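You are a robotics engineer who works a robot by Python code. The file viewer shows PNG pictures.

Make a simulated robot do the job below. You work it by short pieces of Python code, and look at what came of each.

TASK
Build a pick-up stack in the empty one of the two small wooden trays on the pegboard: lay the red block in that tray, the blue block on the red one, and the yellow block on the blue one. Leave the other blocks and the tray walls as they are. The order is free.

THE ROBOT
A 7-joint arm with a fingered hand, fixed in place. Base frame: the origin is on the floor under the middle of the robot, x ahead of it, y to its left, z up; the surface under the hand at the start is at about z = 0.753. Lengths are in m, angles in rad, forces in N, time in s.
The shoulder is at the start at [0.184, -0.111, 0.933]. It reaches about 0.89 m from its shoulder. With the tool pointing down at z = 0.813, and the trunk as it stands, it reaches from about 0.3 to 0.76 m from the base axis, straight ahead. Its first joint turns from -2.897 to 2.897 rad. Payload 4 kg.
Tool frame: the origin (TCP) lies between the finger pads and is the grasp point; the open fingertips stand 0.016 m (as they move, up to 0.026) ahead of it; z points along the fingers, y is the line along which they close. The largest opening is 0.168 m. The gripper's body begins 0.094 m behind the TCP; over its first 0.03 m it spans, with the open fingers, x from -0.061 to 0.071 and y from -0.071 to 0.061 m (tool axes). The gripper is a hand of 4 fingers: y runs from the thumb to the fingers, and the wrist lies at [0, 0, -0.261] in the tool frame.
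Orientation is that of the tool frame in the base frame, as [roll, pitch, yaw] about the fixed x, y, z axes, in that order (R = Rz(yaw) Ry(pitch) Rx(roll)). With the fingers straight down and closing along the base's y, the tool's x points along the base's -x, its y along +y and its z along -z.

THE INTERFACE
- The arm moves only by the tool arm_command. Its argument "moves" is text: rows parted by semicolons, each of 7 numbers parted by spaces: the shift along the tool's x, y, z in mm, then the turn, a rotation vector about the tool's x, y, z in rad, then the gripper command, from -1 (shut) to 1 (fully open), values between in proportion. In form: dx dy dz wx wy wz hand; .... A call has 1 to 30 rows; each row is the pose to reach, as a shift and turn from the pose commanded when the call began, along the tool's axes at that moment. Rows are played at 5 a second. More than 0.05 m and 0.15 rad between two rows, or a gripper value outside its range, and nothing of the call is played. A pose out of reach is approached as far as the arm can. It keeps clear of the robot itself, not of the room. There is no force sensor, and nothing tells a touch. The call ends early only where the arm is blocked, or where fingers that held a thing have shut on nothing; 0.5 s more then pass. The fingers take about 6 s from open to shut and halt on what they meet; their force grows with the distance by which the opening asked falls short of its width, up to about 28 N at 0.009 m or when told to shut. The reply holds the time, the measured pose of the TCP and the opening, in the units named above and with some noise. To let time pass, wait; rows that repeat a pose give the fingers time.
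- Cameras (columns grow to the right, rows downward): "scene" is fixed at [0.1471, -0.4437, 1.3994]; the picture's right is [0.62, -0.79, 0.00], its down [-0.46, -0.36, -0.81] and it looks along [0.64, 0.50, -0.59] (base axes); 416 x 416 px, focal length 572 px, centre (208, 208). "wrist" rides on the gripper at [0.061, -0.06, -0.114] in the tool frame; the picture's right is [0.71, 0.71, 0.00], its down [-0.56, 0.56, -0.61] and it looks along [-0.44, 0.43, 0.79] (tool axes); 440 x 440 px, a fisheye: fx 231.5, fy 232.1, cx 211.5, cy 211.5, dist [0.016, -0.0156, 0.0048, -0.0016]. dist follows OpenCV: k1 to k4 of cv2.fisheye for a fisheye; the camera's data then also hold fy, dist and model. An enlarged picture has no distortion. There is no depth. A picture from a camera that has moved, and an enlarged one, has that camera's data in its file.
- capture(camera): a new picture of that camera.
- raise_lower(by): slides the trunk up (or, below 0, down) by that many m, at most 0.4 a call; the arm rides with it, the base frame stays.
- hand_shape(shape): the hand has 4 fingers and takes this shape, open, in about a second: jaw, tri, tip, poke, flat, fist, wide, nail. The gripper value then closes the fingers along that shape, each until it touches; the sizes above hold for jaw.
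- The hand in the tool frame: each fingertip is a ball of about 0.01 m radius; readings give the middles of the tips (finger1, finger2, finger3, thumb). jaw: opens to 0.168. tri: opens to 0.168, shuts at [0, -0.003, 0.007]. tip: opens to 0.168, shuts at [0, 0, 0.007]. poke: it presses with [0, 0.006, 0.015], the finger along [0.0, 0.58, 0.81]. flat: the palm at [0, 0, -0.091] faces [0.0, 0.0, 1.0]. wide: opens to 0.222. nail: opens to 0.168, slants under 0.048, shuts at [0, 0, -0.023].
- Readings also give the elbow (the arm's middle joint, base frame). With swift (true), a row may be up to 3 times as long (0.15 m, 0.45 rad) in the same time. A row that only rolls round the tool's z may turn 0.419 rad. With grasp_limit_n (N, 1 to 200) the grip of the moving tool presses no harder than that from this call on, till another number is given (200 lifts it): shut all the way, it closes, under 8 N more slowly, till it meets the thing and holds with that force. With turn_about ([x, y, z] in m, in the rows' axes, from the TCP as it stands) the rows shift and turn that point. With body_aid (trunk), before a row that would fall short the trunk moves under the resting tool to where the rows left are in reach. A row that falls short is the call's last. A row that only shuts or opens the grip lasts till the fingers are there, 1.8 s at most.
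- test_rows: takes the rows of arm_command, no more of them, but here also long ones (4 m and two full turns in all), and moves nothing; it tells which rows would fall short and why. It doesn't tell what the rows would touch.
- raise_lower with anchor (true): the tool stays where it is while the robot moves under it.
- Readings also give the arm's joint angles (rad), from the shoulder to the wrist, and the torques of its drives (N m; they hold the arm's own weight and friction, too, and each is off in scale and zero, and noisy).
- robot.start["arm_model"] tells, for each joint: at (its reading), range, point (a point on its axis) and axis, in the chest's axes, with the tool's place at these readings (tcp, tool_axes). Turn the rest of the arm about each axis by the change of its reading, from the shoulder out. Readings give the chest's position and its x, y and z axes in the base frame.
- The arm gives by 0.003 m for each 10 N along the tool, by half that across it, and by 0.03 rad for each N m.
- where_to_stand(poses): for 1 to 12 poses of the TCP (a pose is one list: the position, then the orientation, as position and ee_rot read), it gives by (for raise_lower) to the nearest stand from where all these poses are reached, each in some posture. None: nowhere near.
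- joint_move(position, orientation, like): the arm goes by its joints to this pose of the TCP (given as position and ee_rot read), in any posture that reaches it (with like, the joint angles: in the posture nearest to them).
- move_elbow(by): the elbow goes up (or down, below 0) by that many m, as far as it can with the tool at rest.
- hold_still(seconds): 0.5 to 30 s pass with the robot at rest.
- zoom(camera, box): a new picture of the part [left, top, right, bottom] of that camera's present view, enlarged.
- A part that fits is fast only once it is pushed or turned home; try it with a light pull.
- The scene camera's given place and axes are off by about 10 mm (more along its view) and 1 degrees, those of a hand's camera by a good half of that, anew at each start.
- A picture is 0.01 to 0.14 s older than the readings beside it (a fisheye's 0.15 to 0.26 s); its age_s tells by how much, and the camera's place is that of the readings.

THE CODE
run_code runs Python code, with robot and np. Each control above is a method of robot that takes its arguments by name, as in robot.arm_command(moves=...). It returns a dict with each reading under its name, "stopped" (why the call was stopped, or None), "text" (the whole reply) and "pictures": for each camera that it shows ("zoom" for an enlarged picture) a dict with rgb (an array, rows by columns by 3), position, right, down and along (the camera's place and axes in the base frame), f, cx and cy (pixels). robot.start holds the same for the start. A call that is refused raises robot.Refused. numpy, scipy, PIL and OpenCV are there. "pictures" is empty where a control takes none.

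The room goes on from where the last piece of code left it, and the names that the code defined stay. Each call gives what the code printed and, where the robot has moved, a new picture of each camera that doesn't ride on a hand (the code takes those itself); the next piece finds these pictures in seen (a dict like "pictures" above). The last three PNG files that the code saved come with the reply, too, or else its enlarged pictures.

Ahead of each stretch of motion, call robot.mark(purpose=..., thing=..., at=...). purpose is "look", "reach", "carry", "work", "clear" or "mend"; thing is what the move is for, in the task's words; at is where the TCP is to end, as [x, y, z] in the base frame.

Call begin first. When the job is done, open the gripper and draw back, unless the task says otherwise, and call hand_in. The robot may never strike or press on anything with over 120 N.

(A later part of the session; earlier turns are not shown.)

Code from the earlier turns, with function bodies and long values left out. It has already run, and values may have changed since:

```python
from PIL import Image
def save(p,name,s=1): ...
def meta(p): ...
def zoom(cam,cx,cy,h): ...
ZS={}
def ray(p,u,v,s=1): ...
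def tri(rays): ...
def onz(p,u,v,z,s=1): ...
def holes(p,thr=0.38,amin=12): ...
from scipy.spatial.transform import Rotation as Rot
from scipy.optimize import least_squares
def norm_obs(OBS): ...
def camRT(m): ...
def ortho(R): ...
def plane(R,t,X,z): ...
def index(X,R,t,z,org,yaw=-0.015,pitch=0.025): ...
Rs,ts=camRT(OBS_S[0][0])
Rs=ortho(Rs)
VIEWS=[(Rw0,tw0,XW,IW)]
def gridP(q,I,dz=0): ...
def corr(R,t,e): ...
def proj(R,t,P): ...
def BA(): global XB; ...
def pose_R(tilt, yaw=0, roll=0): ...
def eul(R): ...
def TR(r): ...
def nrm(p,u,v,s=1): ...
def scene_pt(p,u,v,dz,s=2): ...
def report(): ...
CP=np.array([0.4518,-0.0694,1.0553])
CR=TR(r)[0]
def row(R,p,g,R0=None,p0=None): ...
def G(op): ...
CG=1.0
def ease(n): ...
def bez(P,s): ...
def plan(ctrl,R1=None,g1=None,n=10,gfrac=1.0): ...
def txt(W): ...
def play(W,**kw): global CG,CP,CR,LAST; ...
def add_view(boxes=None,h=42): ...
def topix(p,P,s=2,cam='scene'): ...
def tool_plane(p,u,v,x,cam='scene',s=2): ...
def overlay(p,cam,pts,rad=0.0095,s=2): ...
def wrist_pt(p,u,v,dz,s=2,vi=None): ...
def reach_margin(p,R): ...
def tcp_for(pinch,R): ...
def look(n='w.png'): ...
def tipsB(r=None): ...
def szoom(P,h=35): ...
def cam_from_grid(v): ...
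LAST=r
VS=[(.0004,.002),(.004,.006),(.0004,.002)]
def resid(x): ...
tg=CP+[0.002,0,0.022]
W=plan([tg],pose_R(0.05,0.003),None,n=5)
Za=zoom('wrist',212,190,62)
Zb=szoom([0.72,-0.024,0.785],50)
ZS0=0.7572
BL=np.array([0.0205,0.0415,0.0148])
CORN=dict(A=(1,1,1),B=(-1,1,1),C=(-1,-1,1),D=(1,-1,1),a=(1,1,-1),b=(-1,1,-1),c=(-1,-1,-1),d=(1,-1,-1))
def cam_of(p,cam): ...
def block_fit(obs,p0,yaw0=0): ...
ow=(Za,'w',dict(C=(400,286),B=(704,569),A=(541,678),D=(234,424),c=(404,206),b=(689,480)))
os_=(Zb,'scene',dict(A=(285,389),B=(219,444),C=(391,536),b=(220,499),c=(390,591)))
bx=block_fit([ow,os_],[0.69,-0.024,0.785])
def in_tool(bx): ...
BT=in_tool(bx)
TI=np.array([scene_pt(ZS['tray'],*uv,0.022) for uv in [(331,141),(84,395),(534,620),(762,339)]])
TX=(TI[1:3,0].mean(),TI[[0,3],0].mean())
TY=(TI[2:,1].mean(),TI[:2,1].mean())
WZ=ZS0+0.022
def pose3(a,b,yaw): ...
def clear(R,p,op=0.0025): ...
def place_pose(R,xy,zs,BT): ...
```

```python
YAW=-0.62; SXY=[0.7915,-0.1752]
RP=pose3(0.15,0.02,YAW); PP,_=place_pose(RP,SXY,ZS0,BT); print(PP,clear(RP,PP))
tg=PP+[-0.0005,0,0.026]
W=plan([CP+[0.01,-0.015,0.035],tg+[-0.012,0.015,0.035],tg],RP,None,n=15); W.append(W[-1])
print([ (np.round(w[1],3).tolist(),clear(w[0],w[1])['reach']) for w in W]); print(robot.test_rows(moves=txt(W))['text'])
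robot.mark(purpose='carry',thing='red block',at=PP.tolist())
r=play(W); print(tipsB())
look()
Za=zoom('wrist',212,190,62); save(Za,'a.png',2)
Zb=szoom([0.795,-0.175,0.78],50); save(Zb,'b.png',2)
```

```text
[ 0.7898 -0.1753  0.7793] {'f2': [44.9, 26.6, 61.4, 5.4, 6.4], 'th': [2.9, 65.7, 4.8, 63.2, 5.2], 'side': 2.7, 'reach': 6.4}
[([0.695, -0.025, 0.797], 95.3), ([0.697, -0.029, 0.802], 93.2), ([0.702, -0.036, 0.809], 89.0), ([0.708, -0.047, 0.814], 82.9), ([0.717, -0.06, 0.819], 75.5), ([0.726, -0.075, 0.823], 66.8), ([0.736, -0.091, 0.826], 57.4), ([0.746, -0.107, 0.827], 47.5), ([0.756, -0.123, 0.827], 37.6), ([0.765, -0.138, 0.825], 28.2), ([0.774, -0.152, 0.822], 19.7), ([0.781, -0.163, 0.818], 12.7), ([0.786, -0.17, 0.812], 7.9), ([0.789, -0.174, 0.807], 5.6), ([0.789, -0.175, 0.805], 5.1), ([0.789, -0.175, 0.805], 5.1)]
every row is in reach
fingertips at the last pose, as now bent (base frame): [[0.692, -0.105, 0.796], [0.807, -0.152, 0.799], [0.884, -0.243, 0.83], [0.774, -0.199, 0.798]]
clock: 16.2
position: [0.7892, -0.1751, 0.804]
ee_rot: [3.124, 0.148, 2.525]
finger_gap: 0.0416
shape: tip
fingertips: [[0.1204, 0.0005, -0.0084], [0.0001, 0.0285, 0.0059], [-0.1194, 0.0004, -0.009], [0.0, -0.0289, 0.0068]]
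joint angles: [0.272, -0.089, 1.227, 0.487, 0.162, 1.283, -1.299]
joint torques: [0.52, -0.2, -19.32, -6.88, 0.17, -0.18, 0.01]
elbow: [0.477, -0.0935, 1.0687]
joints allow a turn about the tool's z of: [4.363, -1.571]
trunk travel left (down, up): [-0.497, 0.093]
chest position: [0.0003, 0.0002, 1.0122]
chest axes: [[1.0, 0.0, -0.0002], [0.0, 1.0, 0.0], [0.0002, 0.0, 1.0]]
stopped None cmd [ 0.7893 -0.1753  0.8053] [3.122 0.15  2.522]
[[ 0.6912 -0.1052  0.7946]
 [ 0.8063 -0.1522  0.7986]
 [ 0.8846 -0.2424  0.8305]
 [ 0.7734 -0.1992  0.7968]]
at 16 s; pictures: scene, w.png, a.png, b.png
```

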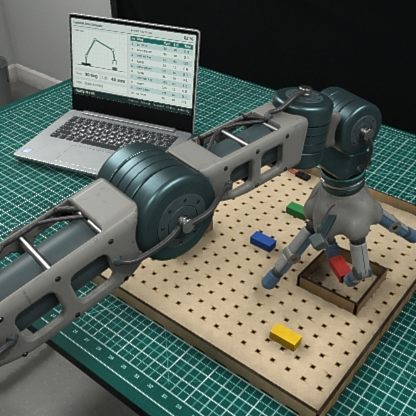

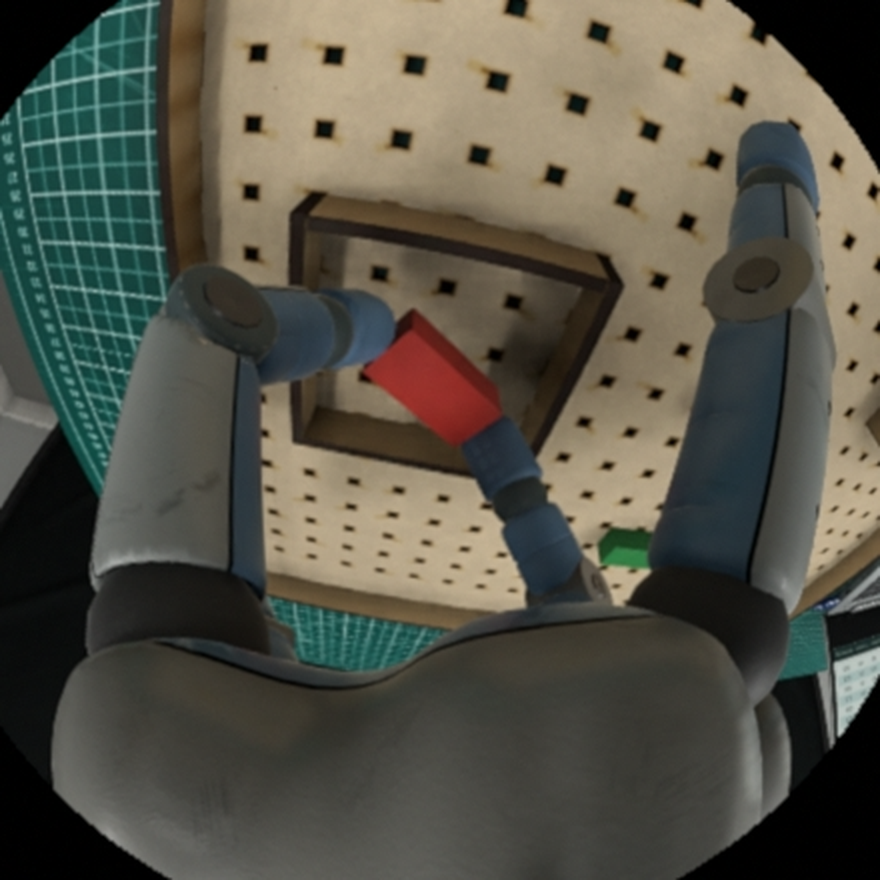

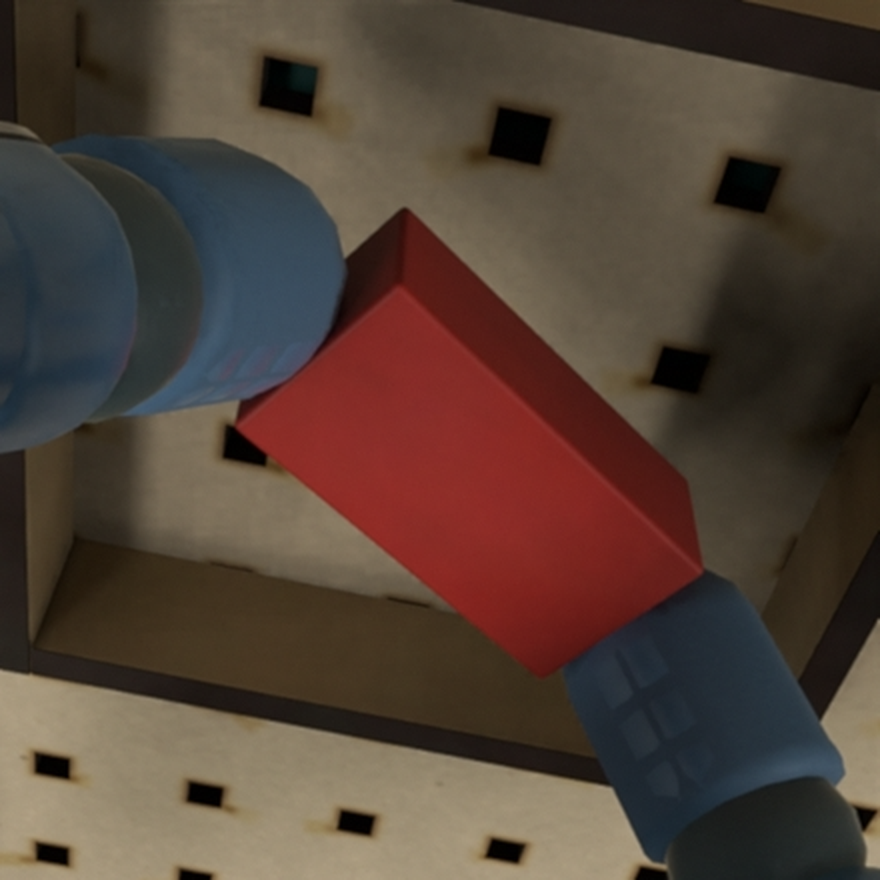

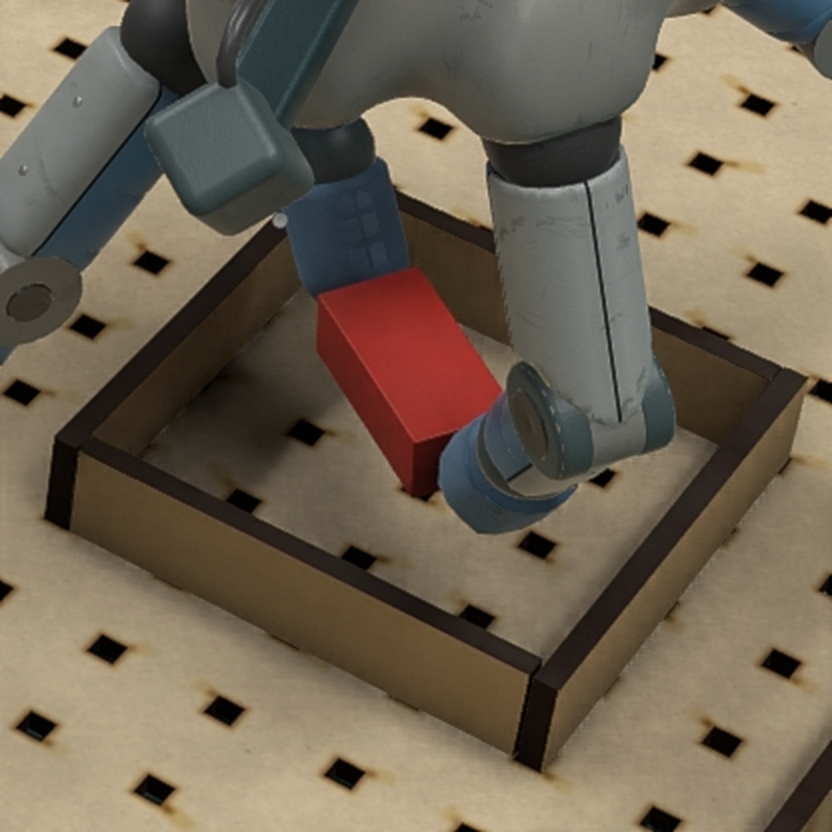

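```python
v=add_view(); print(v[1],corr(v[0],v[1],XB[11:17])[1],cam_from_grid(v)[0][1],cam_from_grid(v)[1:])
ow=(Za,'w',dict(C=(400,286),B=(704,569),A=(541,678),D=(235,425),c=(405,206),b=(689,480)))
os_=(Zb,'scene',dict(A=(417,267),B=(318,294),C=(414,443),b=(317,347),c=(410,498)))
bx=block_fit([ow,os_],[0.79,-0.175,0.79],YAW); Rt,pt=TR(LAST); print(pt+Rt@BT[1])
VIEWS.append(v); VS.append((.0006,.002)); BA(); report()
TI=np.array([scene_pt(ZS['tray'],*uv,0.022) for uv in [(331,141),(84,395),(534,620),(762,339)]]); print(TI)
bx=block_fit([ow,os_],[0.79,-0.175,0.79],YAW); print(in_tool(bx))
```

```text
holes 129 0.0014186195831545274 offset [-0.0026  0.0006  0.    ] [0.001  0.0006 0.    ]
[ 0.6907 -0.1804  0.9065] [ 0.6955 -0.1821  0.9067] [ 0.6967 -0.1833  0.9078] (array([-0.0015,  0.0014,  0.    , -0.001 ,  0.001 ,  0.0003]), np.float64(0.00021193322137938691))
block [ 0.7909 -0.1731  0.7912  0.0296 -0.1096 -0.6261] rms mm 0.72
[ 0.7908 -0.175   0.7908]
grid [0.67724, -0.02282, 0.75482, -0.00095, 0.02513] [0.0008 0.0006 0.001  0.0019 0.    ]
scene [-0.0135 -0.0082  0.0007 -0.009  -0.0141 -0.0045] [0.0011 0.0006 0.0013 0.0003 0.0015 0.0011]
wrist [-0.0025  0.0034  0.0051  0.0004  0.0044 -0.0114] [0.0004 0.0005 0.0011 0.0011 0.0016 0.0018]
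rms 0.24309323910689523
[[-0.0004  0.0002  0.0004 -0.0004 -0.0005 -0.0011]
 [-0.0008 -0.0002  0.0001  0.0006  0.0019  0.0007]
 [ 0.0003 -0.0003 -0.0002  0.0002 -0.001   0.0002]
 [-0.0005  0.0008 -0.0002 -0.0009  0.0006  0.0001]]
red [ 0.6928 -0.0225  0.7696] len 0.04170188170211598 w 0.020640594810158067 yaw 0.0018667127916485989 [-0.0002 -0.0002 -0.0148]
blue [ 0.8035 -0.0227  0.7696] len 0.04159274629213964 w 0.020515101914732218 yaw 0.0018634116605380279 [-0.0002 -0.0001 -0.0148]
yellow [ 0.6423 -0.1684  0.7696] len 0.04176028795691907 w 0.02061696687575263 yaw -0.0030704687613318012 [-0.0001 -0.0002 -0.0148]
[[ 0.8548 -0.122   0.7768]
 [ 0.7491 -0.1212  0.7768]
 [ 0.7502 -0.2267  0.7768]
 [ 0.8546 -0.2263  0.7768]] [ 0.8022 -0.1741  0.7768] [ 0.75   -0.2267  0.7548]
[[ 0.85   -0.1267  0.7768]
 [ 0.7541 -0.1266  0.7768]
 [ 0.754  -0.2212  0.7768]
 [ 0.8494 -0.221   0.7768]]
block [ 0.7915 -0.1727  0.7906  0.0245 -0.1114 -0.6268] rms mm 0.35
(array([[-0.9993, -0.011 , -0.0363],
       [-0.0108,  0.9999, -0.0058],
       [ 0.0364, -0.0054, -0.9993]]), array([0.0015, 0.0031, 0.0134]))
at 16 s; pictures: 482_zoom.png, 483_zoom.png, 484_zoom.png
```

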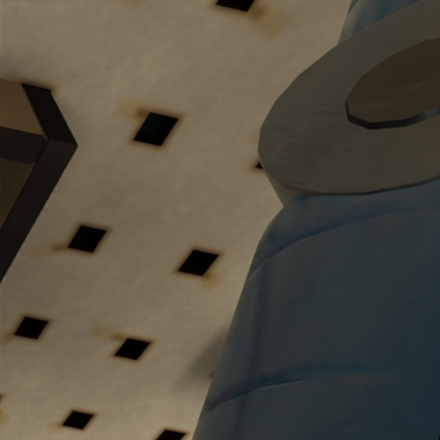

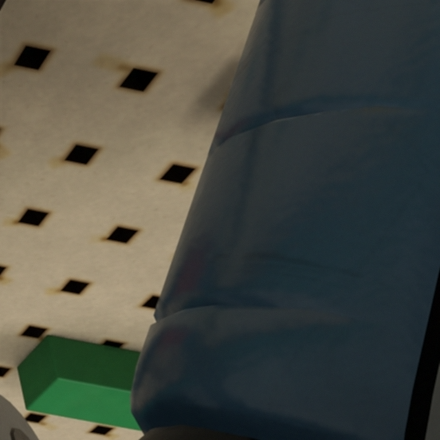

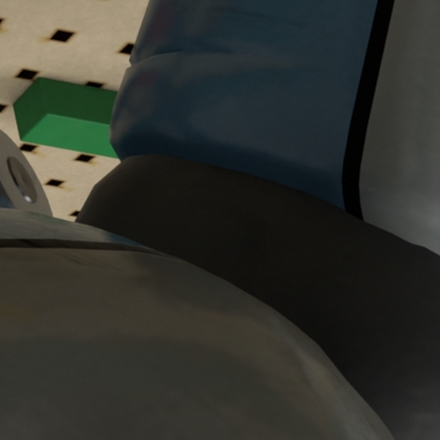

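```python
ZS0=0.7558; WZ=ZS0+0.022
tg=np.array([0.7908,-0.1750,0.7790])
W=plan([tg],None,None,n=7)
r=play(W); print(tipsB())
Zb=szoom([0.795,-0.175,0.78],50); save(Zb,'b.png',2)
Za=zoom('wrist',212,190,100); save(Za,'a.png',2)
```

```text
clock: 17.9
position: [0.7907, -0.1746, 0.778]
ee_rot: [3.124, 0.148, 2.525]
finger_gap: 0.0417
shape: tip
fingertips: [[0.1204, 0.0005, -0.0084], [0.0001, 0.0285, 0.0059], [-0.1194, 0.0004, -0.009], [0.0, -0.0289, 0.0068]]
joint angles: [0.276, -0.091, 1.267, 0.504, 0.138, 1.225, -1.274]
joint torques: [-0.03, 0.06, -18.98, -7.3, 0.09, -0.15, 0.05]
elbow: [0.4759, -0.0907, 1.0578]
joints allow a turn about the tool's z of: [4.363, -1.745]
trunk travel left (down, up): [-0.497, 0.093]
chest position: [0.0002, 0.0002, 1.0122]
chest axes: [[1.0, 0.0, -0.0002], [0.0, 1.0, 0.0], [0.0002, 0.0, 1.0]]
stopped None cmd [ 0.7908 -0.175   0.779 ] [3.122 0.15  2.522]
[[ 0.6927 -0.1047  0.7686]
 [ 0.8078 -0.1517  0.7726]
 [ 0.8861 -0.2419  0.8045]
 [ 0.7749 -0.1987  0.7708]]
at 18 s; pictures: scene, b.png, a.png
```

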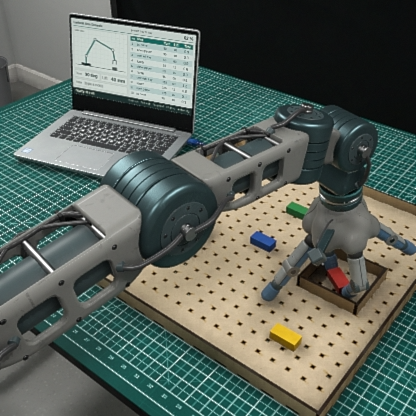

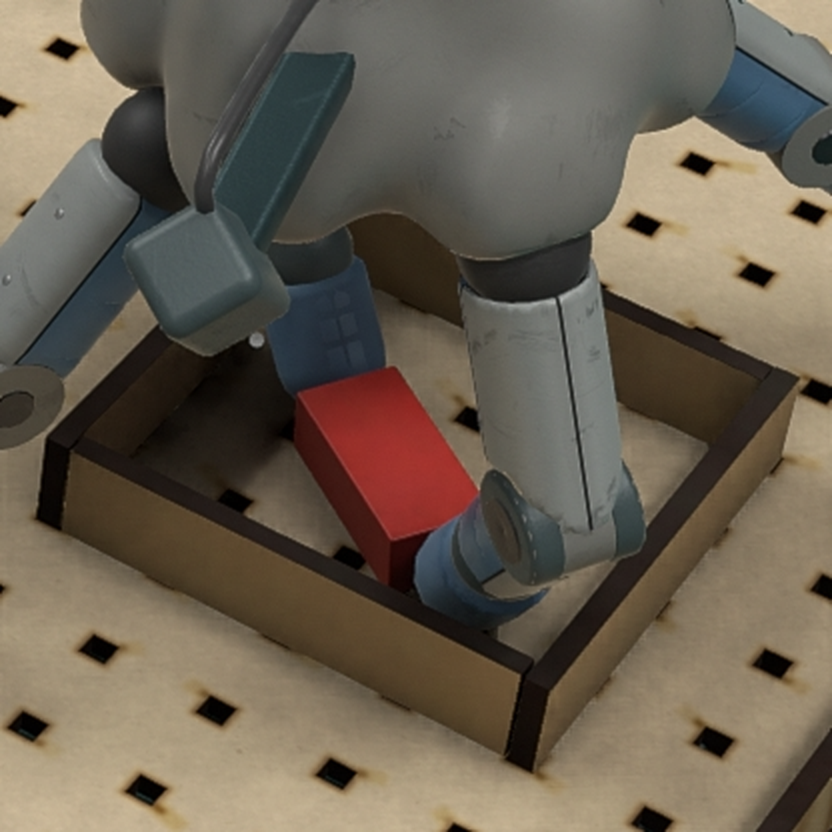

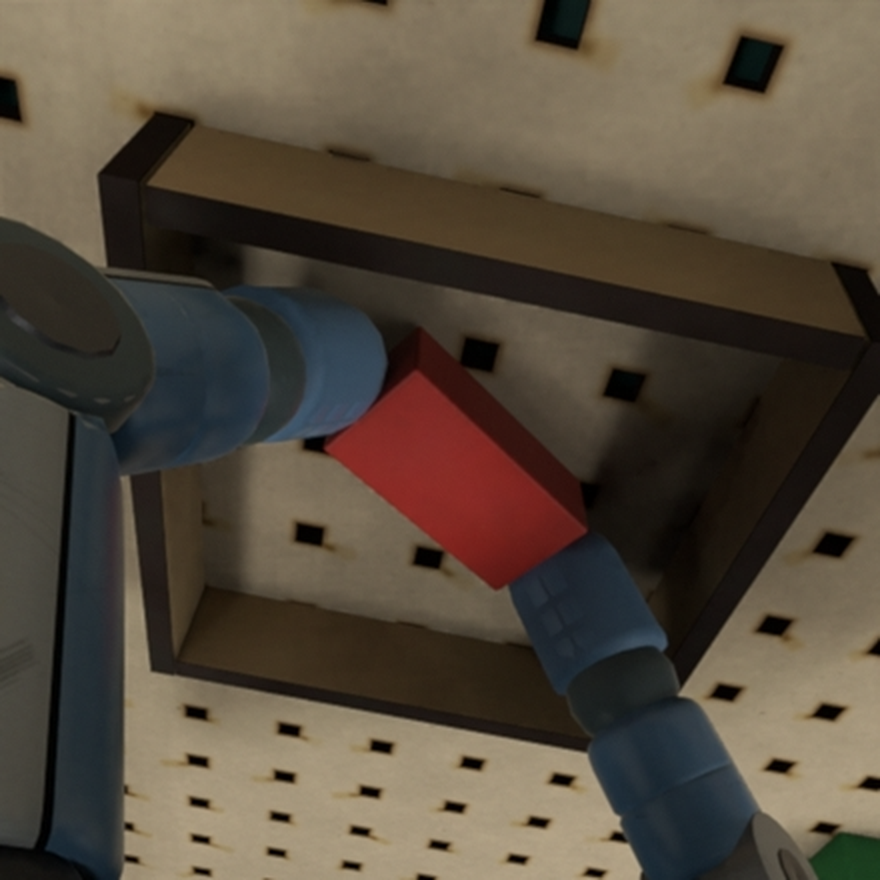

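```python
Zbl=zoom('scene',265,240,26); save(Zbl,'b.png',2)
```

```text
at 18 s; pictures: b.png
```

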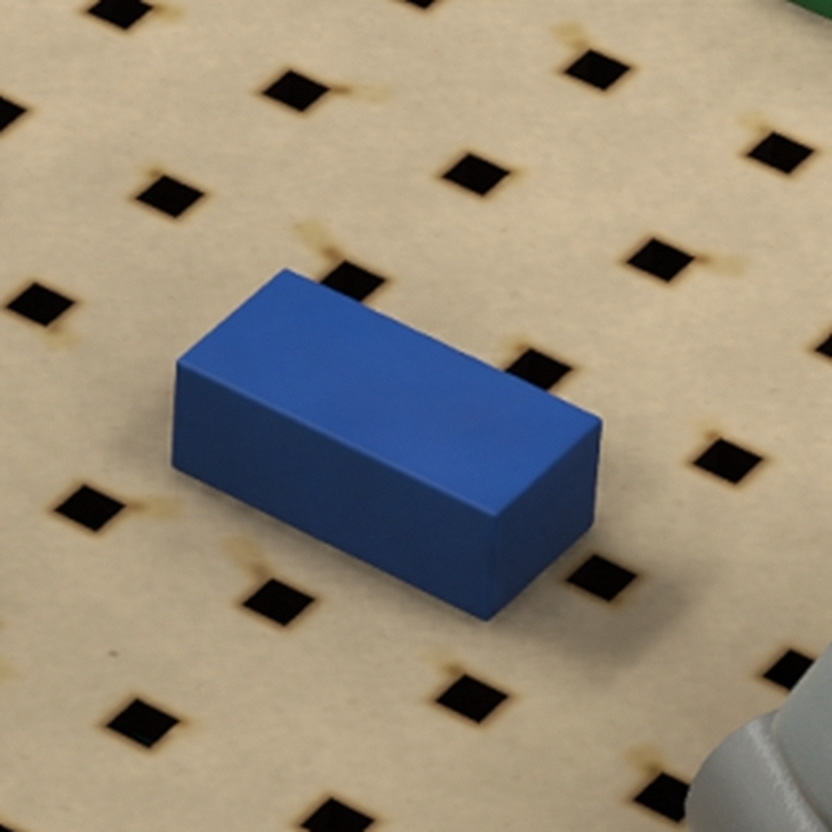

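```python
P=np.array([scene_pt(Zbl,*uv,0.0148) for uv in [(286,268),(178,362),(497,515),(602,419)]]); BLUE=P.mean(0); d=(P[0]+P[1]-P[2]-P[3]); print(BLUE,np.arctan2(-d[0],d[1]))
robot.mark(purpose='clear',thing='red block',at=(CP+[0,0,0.03]).tolist())
p=CP+[0,0,-0.0007]
W=[(CR,p,CG),(CR,p,G(0.046))]+[(CR,p+[0,0,dz],G(0.046)) for dz in (0.002,0.008,0.017,0.027)]
r=play(W)
Zb=szoom([0.795,-0.175,0.77],35); save(Zb,'a.png',2)
R=pose_R(0.11,0.0); OFF=np.array([0,0.0003,-0.001])
GB=tcp_for([BLUE[0],BLUE[1],0.7690],R); tg=GB+[0,0,0.022]
W=plan([CP+[-0.004,0.005,0.03],tg+[-0.004,-0.02,0.045],tg],R,G(0.056),n=14,gfrac=0.7); W.append(W[-1])
print([clear(w[0],w[1])['reach'] for w in W])
robot.mark(purpose='reach',thing='blue block',at=GB.tolist())
r=play(W); print(tipsB())
Za=zoom('wrist',212,180,62); Image.fromarray(overlay(Za,'w',tipsB())).save('b.png')
Zr=szoom([0.795,-0.175,0.77],30); save(Zr,'c.png',2)
```

```text
[ 0.7997 -0.0215  0.7696] 0.001195992050489895
clock: 20.0
position: [0.7918, -0.1763, 0.8043]
ee_rot: [3.123, 0.149, 2.518]
finger_gap: 0.0471
shape: tip
fingertips: [[0.1243, -0.0001, -0.013], [0.0004, 0.032, 0.0067], [-0.1247, -0.0001, -0.0123], [0.0, -0.032, 0.006]]
joint angles: [0.236, -0.045, 1.283, 0.38, 0.192, 1.33, -1.33]
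joint torques: [0.06, 0.26, -18.96, -6.85, 0.15, -0.16, 0.01]
elbow: [0.4791, -0.0896, 1.0539]
joints allow a turn about the tool's z of: [4.363, -1.571]
trunk travel left (down, up): [-0.497, 0.093]
chest position: [0.0003, 0.0002, 1.0122]
chest axes: [[1.0, 0.0, -0.0002], [0.0, 1.0, 0.0], [0.0002, 0.0, 1.0]]
stopped None cmd [ 0.7908 -0.175   0.8053] [3.122 0.15  2.522]
[3.8, 4.4, 5.5, 6.7, 7.9, 8.8, 9.3, 9.5, 9.2, 8.7, 8.0, 7.4, 7.0, 6.9, 6.9]
clock: 23.2
position: [0.8, -0.0198, 0.7964]
ee_rot: [-3.141, 0.113, 3.136]
finger_gap: 0.055
shape: tip
fingertips: [[0.1243, -0.0001, -0.013], [-0.0001, 0.0367, 0.0065], [-0.1247, -0.0001, -0.0123], [-0.0004, -0.037, 0.0068]]
joint angles: [0.192, -0.215, 1.23, 0.499, 0.012, 1.299, -1.555]
joint torques: [0.74, -0.05, -19.19, -6.8, 0.14, -0.12, 0.04]
elbow: [0.4834, -0.0245, 1.0678]
joints allow a turn about the tool's z of: [4.538, -1.571]
trunk travel left (down, up): [-0.497, 0.093]
chest position: [0.0002, 0.0004, 1.012]
chest axes: [[1.0, 0.0, -0.0001], [0.0, 1.0, -0.0002], [0.0001, 0.0002, 1.0]]
stopped None cmd [ 0.7991 -0.0221  0.7982] [-3.142  0.11  -3.142]
[[ 0.675  -0.0192  0.7953]
 [ 0.801   0.0169  0.7899]
 [ 0.9225 -0.0206  0.8227]
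 [ 0.801  -0.0568  0.7897]]
at 23 s; pictures: scene, a.png, b.png, c.png
```

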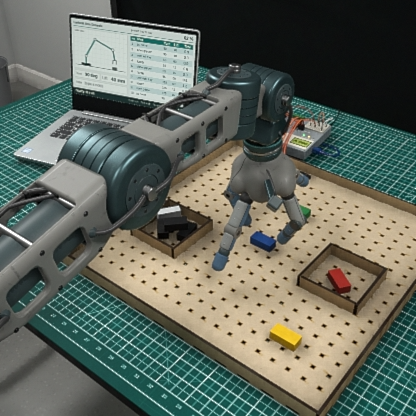

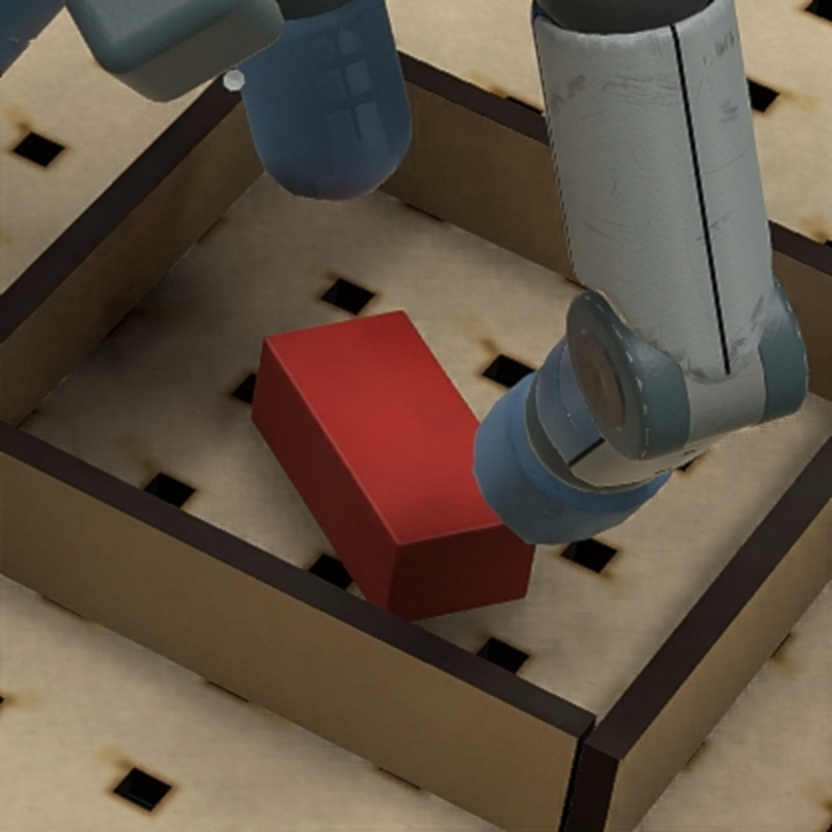

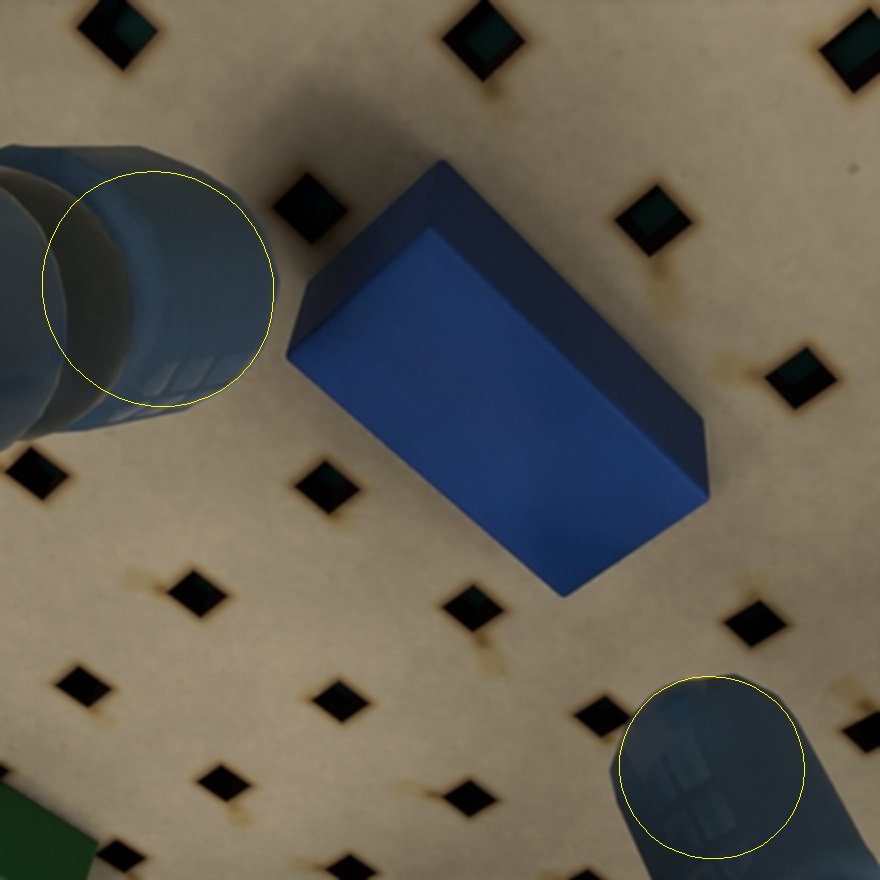

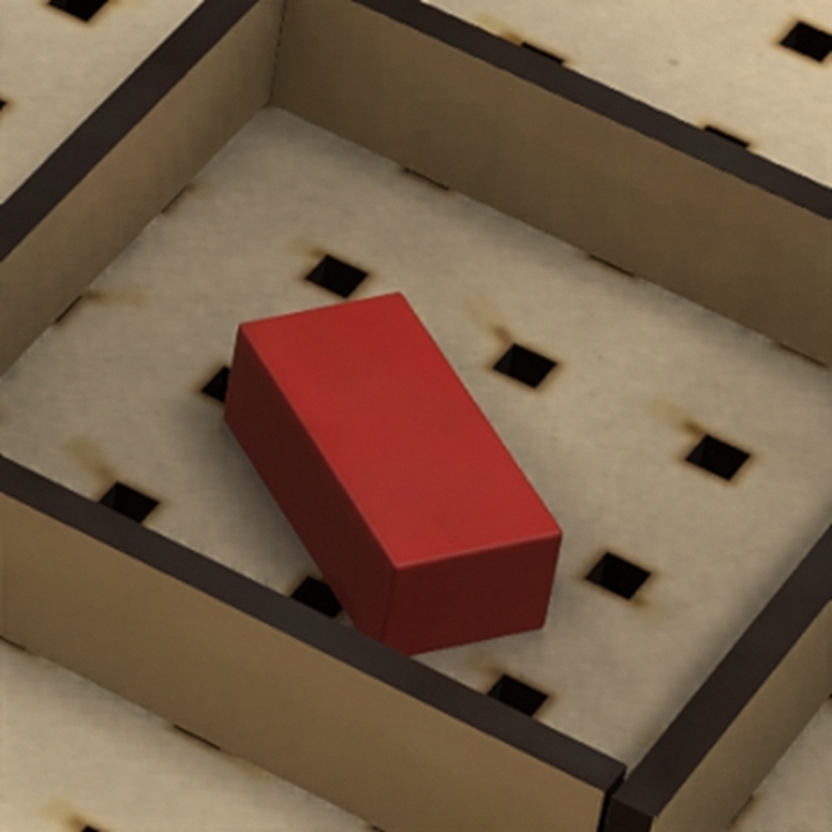

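```python
def top_fit(f,p,uvs,dz):
    P=np.array([f(p,*uv,dz) for uv in uvs]); d=(P[0]+P[1]-P[2]-P[3])/2; print(P.mean(0),'yaw',round(np.arctan2(-d[0],d[1]),4),'len',round(np.linalg.norm(d),4)); return P.mean(0),np.arctan2(-d[0],d[1])
RED,REDY=top_fit(scene_pt,Zr,[(401,292),(240,324),(397,568),(562,533)],0.0148)
b,_=top_fit(wrist_pt,Za,[(564,598),(711,495),(430,226),(285,356)],0.0148)
block_fit([(Za,'w',dict(A=(564,598),B=(711,495),C=(430,226),D=(285,356),c=(443,158),b=(704,421)))],b)
```

```text
[ 0.794  -0.1731  0.7696] yaw -0.6305 len 0.0418
[ 0.7986 -0.019   0.7696] yaw 0.0088 len 0.0417
block [ 0.7982 -0.0193  0.7631  0.0028 -0.0077  0.0069] rms mm 0.1
at 23 s; pictures: none, as the robot has not moved
```

```python
pc=tipsB()[[1,3]].mean(0)
tg=CP+(np.array([0.799,-0.0203,0.7685])-pc)
W=plan([tg+[0,0,0.01],tg],pose_R(0.108,0.006),None,n=6)
W+=[(W[-1][0],W[-1][1],G(o)) for o in (0.037,0.037)]
r=play(W,grasp_limit_n=1.5); print(tipsB())
Za=zoom('wrist',212,190,62); save(Za,'a.png',2)
Zb=szoom([0.76,-0.024,0.775],55); save(Zb,'b.png',2)
```

```text
clock: 26.0
position: [0.798, -0.0225, 0.7749]
ee_rot: [3.141, 0.113, -3.138]
finger_gap: 0.0421
shape: tip
fingertips: [[0.1201, -0.0001, -0.0088], [0.0004, 0.0304, 0.0054], [-0.1207, 0.0002, -0.0084], [-0.0004, -0.0286, 0.0057]]
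joint angles: [0.222, -0.248, 1.239, 0.557, 0.007, 1.234, -1.555]
joint torques: [0.54, 0.08, -17.91, -6.4, 0.21, 0.02, 0.0]
elbow: [0.4787, -0.0292, 1.0625]
joints allow a turn about the tool's z of: [4.538, -1.396]
trunk travel left (down, up): [-0.497, 0.093]
chest position: [0.0, 0.0003, 1.012]
chest axes: [[1.0, 0.0001, 0.0001], [-0.0001, 1.0, -0.0001], [-0.0001, 0.0001, 1.0]]
stopped None cmd [ 0.7971 -0.0224  0.7768] [ 3.142  0.108 -3.136]
[[ 0.6777 -0.023   0.7701]
 [ 0.7981  0.0079  0.7695]
 [ 0.917  -0.0219  0.7969]
 [ 0.7991 -0.0511  0.7693]]
at 26 s; pictures: scene, a.png, b.png
```

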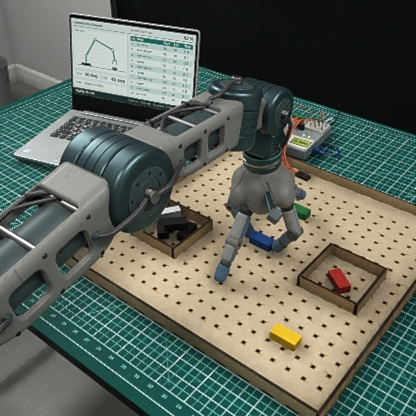

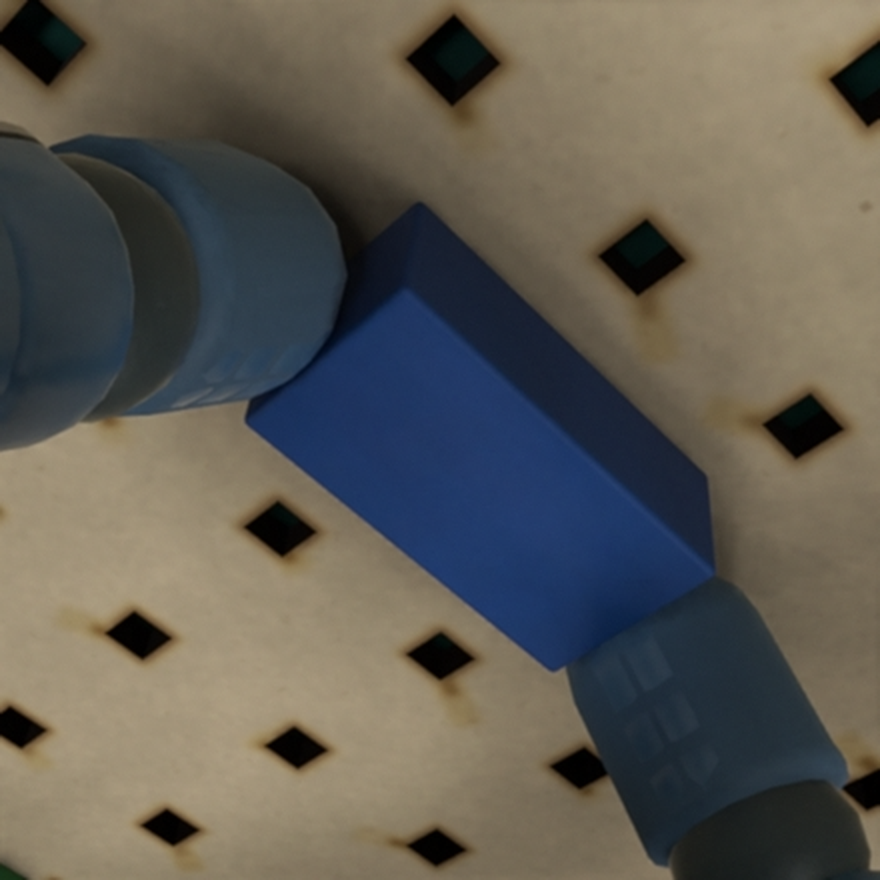

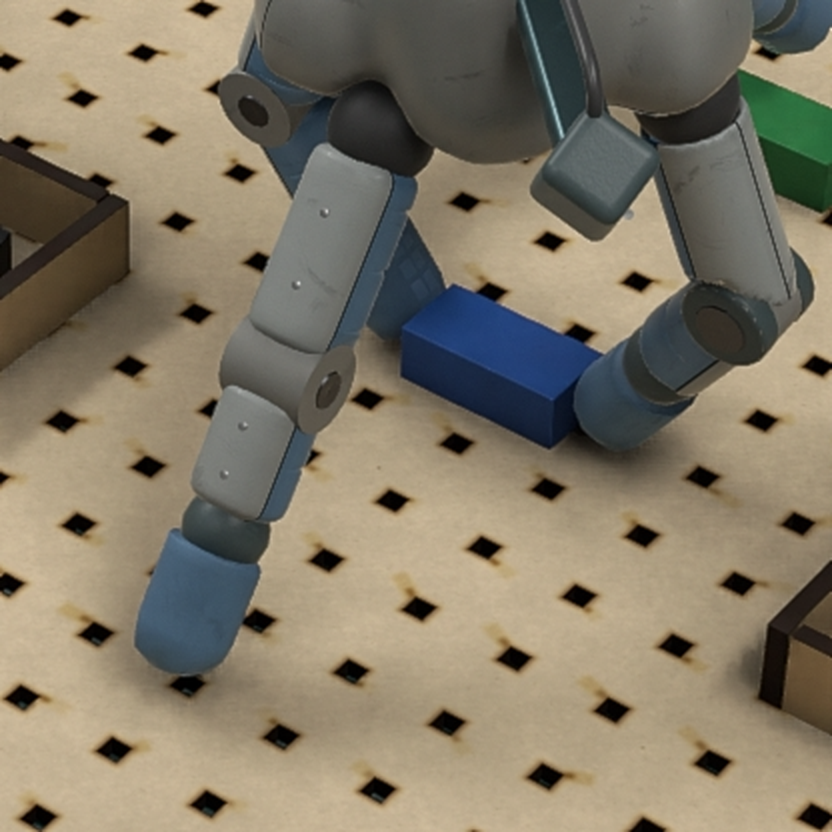

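```python
ow=(Za,'w',dict(C=(408,289),B=(716,573),A=(553,671),D=(245,420),c=(420,201),b=(708,477)))
os_=(Zb,'scene',dict(A=(455,284),B=(402,328),C=(555,399),b=(401,376),c=(551,448)))
block_fit([ow],[0.8,-0.02,0.763]); bx=block_fit([ow,os_],[0.8,-0.02,0.763]); BT=in_tool(bx); print(BT)
RP=pose3(0.16,0.02,REDY); PP,dr=place_pose(RP,RED[:2]+[0,-0.0005],XB[2]+0.0148,BT); print(PP,dr,clear(RP,PP))
tg=PP+[0,0,0.013]
W=plan([CP+[-0.004,0,0.065],tg+[-0.006,0.008,0.045],tg],RP,None,n=17); W.append(W[-1])
print([ (np.round(w[1],3).tolist(),clear(w[0],w[1])['reach']) for w in W]); t=robot.test_rows(moves=txt(W))['text']; print(t)
if t.startswith('every') and min(clear(w[0],w[1])['reach'] for w in W)>1.5:
    robot.mark(purpose='carry',thing='blue block',at=PP.tolist())
    r=play(W); print(tipsB())
    Za=zoom('wrist',212,180,62); save(Za,'a.png',2)
    Zb=szoom([0.795,-0.175,0.78],35); save(Zb,'b.png',2)
```

```text
block [ 0.7977 -0.02    0.764  -0.0109 -0.0041 -0.0014] rms mm 0.07
block [ 0.7977 -0.0205  0.7642 -0.0082 -0.0061  0.0035] rms mm 0.38
(array([[-0.9943,  0.0008, -0.1067],
       [-0.0001,  1.    ,  0.0087],
       [ 0.1067,  0.0087, -0.9943]]), array([0.0015, 0.002 , 0.0106]))
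[ 0.7926 -0.1753  0.7884] 0.000762055985935893 {'f2': [48.2, 25.8, 61.4, 10.7, 16.9], 'th': [9.8, 63.3, 9.3, 63.1, 15.7], 'side': 12.0, 'reach': 5.5}
[([0.797, -0.022, 0.779], 9.8), ([0.797, -0.023, 0.784], 10.3), ([0.796, -0.025, 0.792], 11.0), ([0.795, -0.031, 0.802], 11.6), ([0.794, -0.04, 0.811], 12.2), ([0.793, -0.053, 0.819], 12.5), ([0.792, -0.067, 0.825], 12.6), ([0.792, -0.083, 0.829], 12.3), ([0.791, -0.1, 0.831], 11.8), ([0.79, -0.117, 0.831], 10.8), ([0.79, -0.132, 0.829], 9.7), ([0.79, -0.147, 0.826], 8.3), ([0.79, -0.159, 0.821], 7.0), ([0.791, -0.168, 0.815], 5.8), ([0.792, -0.173, 0.808], 5.0), ([0.792, -0.175, 0.803], 4.6), ([0.793, -0.175, 0.801], 4.5), ([0.793, -0.175, 0.801], 4.5)]
every row is in reach
fingertips at the last pose, as now bent (base frame): [[0.696, -0.104, 0.79], [0.812, -0.151, 0.795], [0.888, -0.244, 0.828], [0.777, -0.199, 0.794]]
clock: 30.1
position: [0.7926, -0.174, 0.8004]
ee_rot: [3.121, 0.157, 2.51]
finger_gap: 0.0423
shape: tip
fingertips: [[0.1201, -0.0001, -0.0088], [0.0004, 0.0304, 0.0054], [-0.1207, 0.0002, -0.0084], [-0.0004, -0.0286, 0.0057]]
joint angles: [0.264, -0.084, 1.246, 0.464, 0.178, 1.276, -1.295]
joint torques: [0.38, 0.07, -19.26, -6.97, 0.19, -0.12, 0.01]
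elbow: [0.4774, -0.0919, 1.0617]
joints allow a turn about the tool's z of: [4.363, -1.571]
trunk travel left (down, up): [-0.497, 0.093]
chest position: [0.0002, 0.0003, 1.012]
chest axes: [[1.0, 0.0, -0.0001], [0.0, 1.0, -0.0001], [0.0001, 0.0001, 1.0]]
stopped None cmd [ 0.7926 -0.1753  0.8014] [3.122 0.16  2.511]
[[ 0.6956 -0.1034  0.7903]
 [ 0.8109 -0.1496  0.7956]
 [ 0.8878 -0.2436  0.8276]
 [ 0.7769 -0.1978  0.7943]]
at 30 s; pictures: scene, a.png, b.png
```

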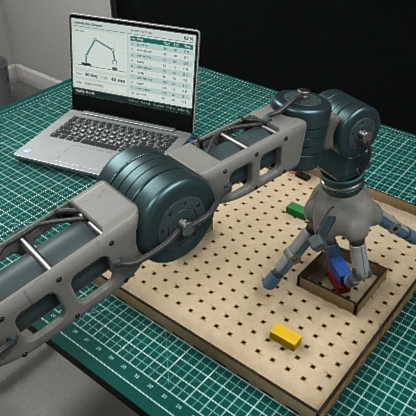

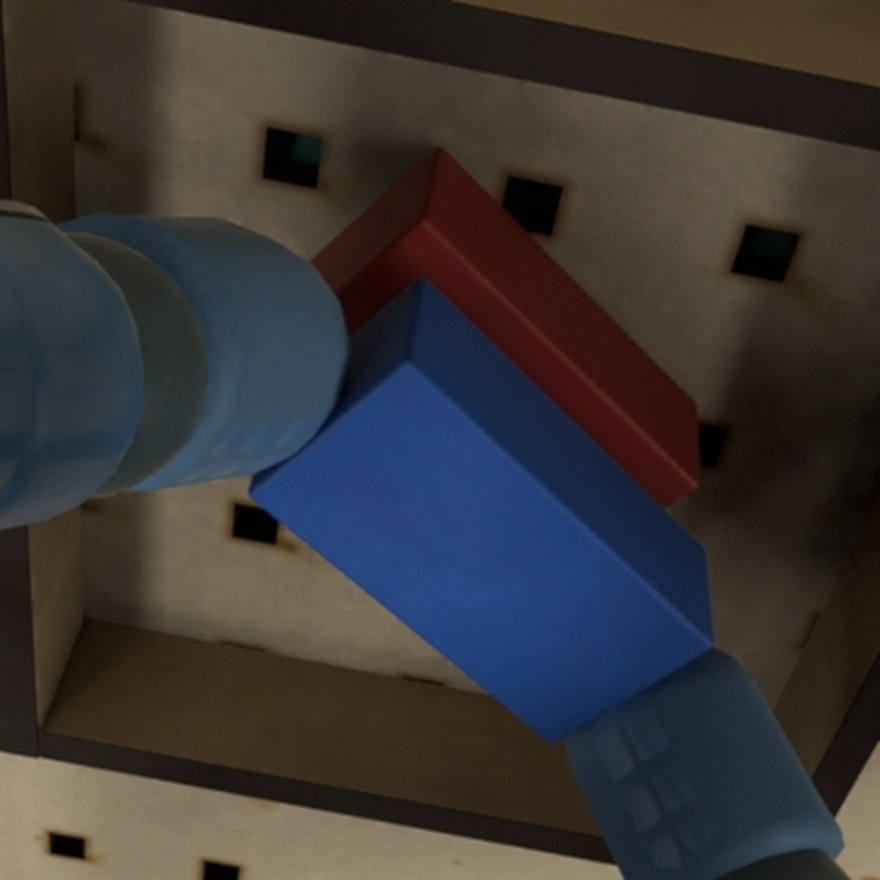

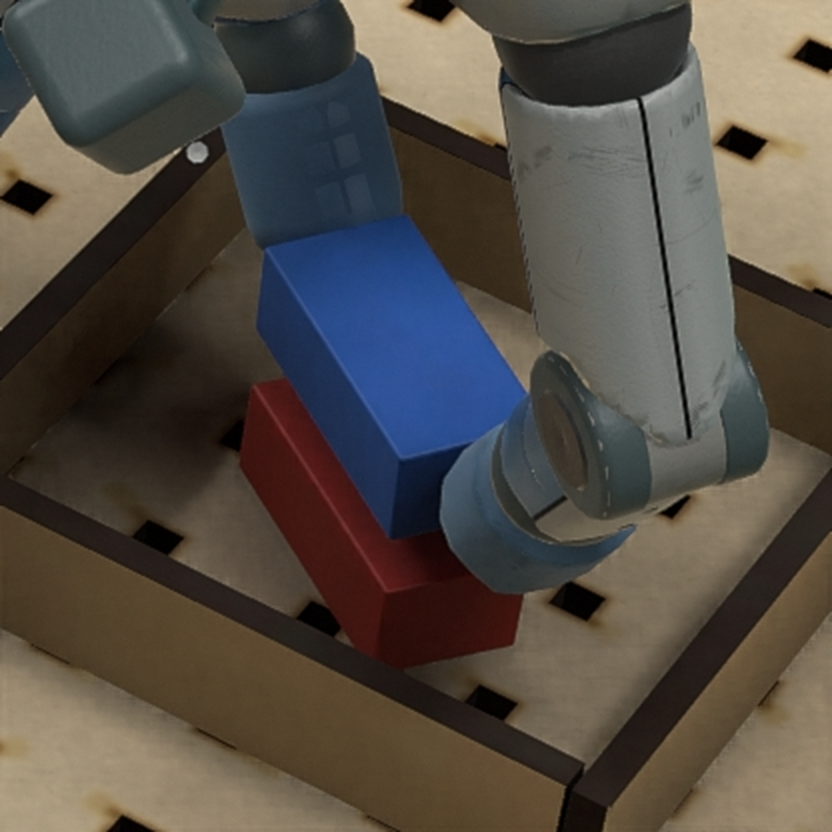

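```python
ow=(Za,'w',dict(C=(409,362),B=(715,645),A=(554,743),D=(249,494),c=(422,277),b=(706,549)))
os_=(Zb,'scene',dict(A=(406,214),B=(266,249),C=(402,458),b=(257,327),c=(391,539)))
rw=(Za,'w',dict(C=(426,217),B=(699,487),c=(439,146),b=(697,403)))
rs=(Zb,'scene',dict(B=(252,385),C=(387,592),b=(239,466),d=(514,645)))
b1=block_fit([ow,os_],[0.79,-0.175,0.79],REDY); r1=block_fit([rw,rs],[0.79,-0.175,0.765],REDY); print(b1-r1)
for k in ('B','C','b'):
    T3=lambda a,b_: tri([(cam_of(o[0],o[1])[1],(lambda d:d/np.linalg.norm(d))(cam_of(o[0],o[1])[0]@np.r_[nrm(o[0],*o[2][k],2),1])) for o in (a,b_)])[0]
    print(k,T3(ow,os_)-T3(rw,rs))
```

```text
block [ 0.7919 -0.1729  0.7888  0.0116 -0.0547 -0.6329] rms mm 0.19
block [ 0.7916 -0.174   0.7644 -0.0081  0.0015 -0.631 ] rms mm 0.13
[ 0.0004  0.0011  0.0244  0.0197 -0.0562 -0.0019]
B [-0.002   0.0004  0.0259]
C [0.0002 0.0012 0.0233]
b [-0.0012  0.0001  0.0266]
at 30 s; pictures: none, as the robot has not moved
```

```python
tg=CP+[0.0003,-0.0008,-0.0104]
r=play(plan([tg],None,None,n=5)); print(tipsB())
Za=zoom('wrist',212,180,62); save(Za,'a.png',2)
Zb=szoom([0.795,-0.175,0.78],35); save(Zb,'b.png',2)
```

```text
clock: 31.4
position: [0.7943, -0.1758, 0.7914]
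ee_rot: [3.121, 0.158, 2.51]
finger_gap: 0.0421
shape: tip
fingertips: [[0.1201, -0.0001, -0.0088], [0.0004, 0.0304, 0.0054], [-0.1207, 0.0002, -0.0084], [-0.0004, -0.0286, 0.0057]]
joint angles: [0.26, -0.077, 1.272, 0.447, 0.171, 1.267, -1.292]
joint torques: [0.6, -0.31, -18.69, -6.66, -0.01, -0.18, 0.09]
elbow: [0.4743, -0.0904, 1.0575]
joints allow a turn about the tool's z of: [4.363, -1.745]
trunk travel left (down, up): [-0.497, 0.093]
chest position: [0.0, 0.0001, 1.012]
chest axes: [[1.0, 0.0, 0.0002], [0.0, 1.0, 0.0001], [-0.0002, -0.0001, 1.0]]
stopped None cmd [ 0.7929 -0.1761  0.791 ] [3.122 0.16  2.511]
[[ 0.6973 -0.1052  0.7812]
 [ 0.8126 -0.1514  0.7866]
 [ 0.8895 -0.2454  0.8187]
 [ 0.7786 -0.1996  0.7853]]
at 31 s; pictures: scene, a.png, b.png
```

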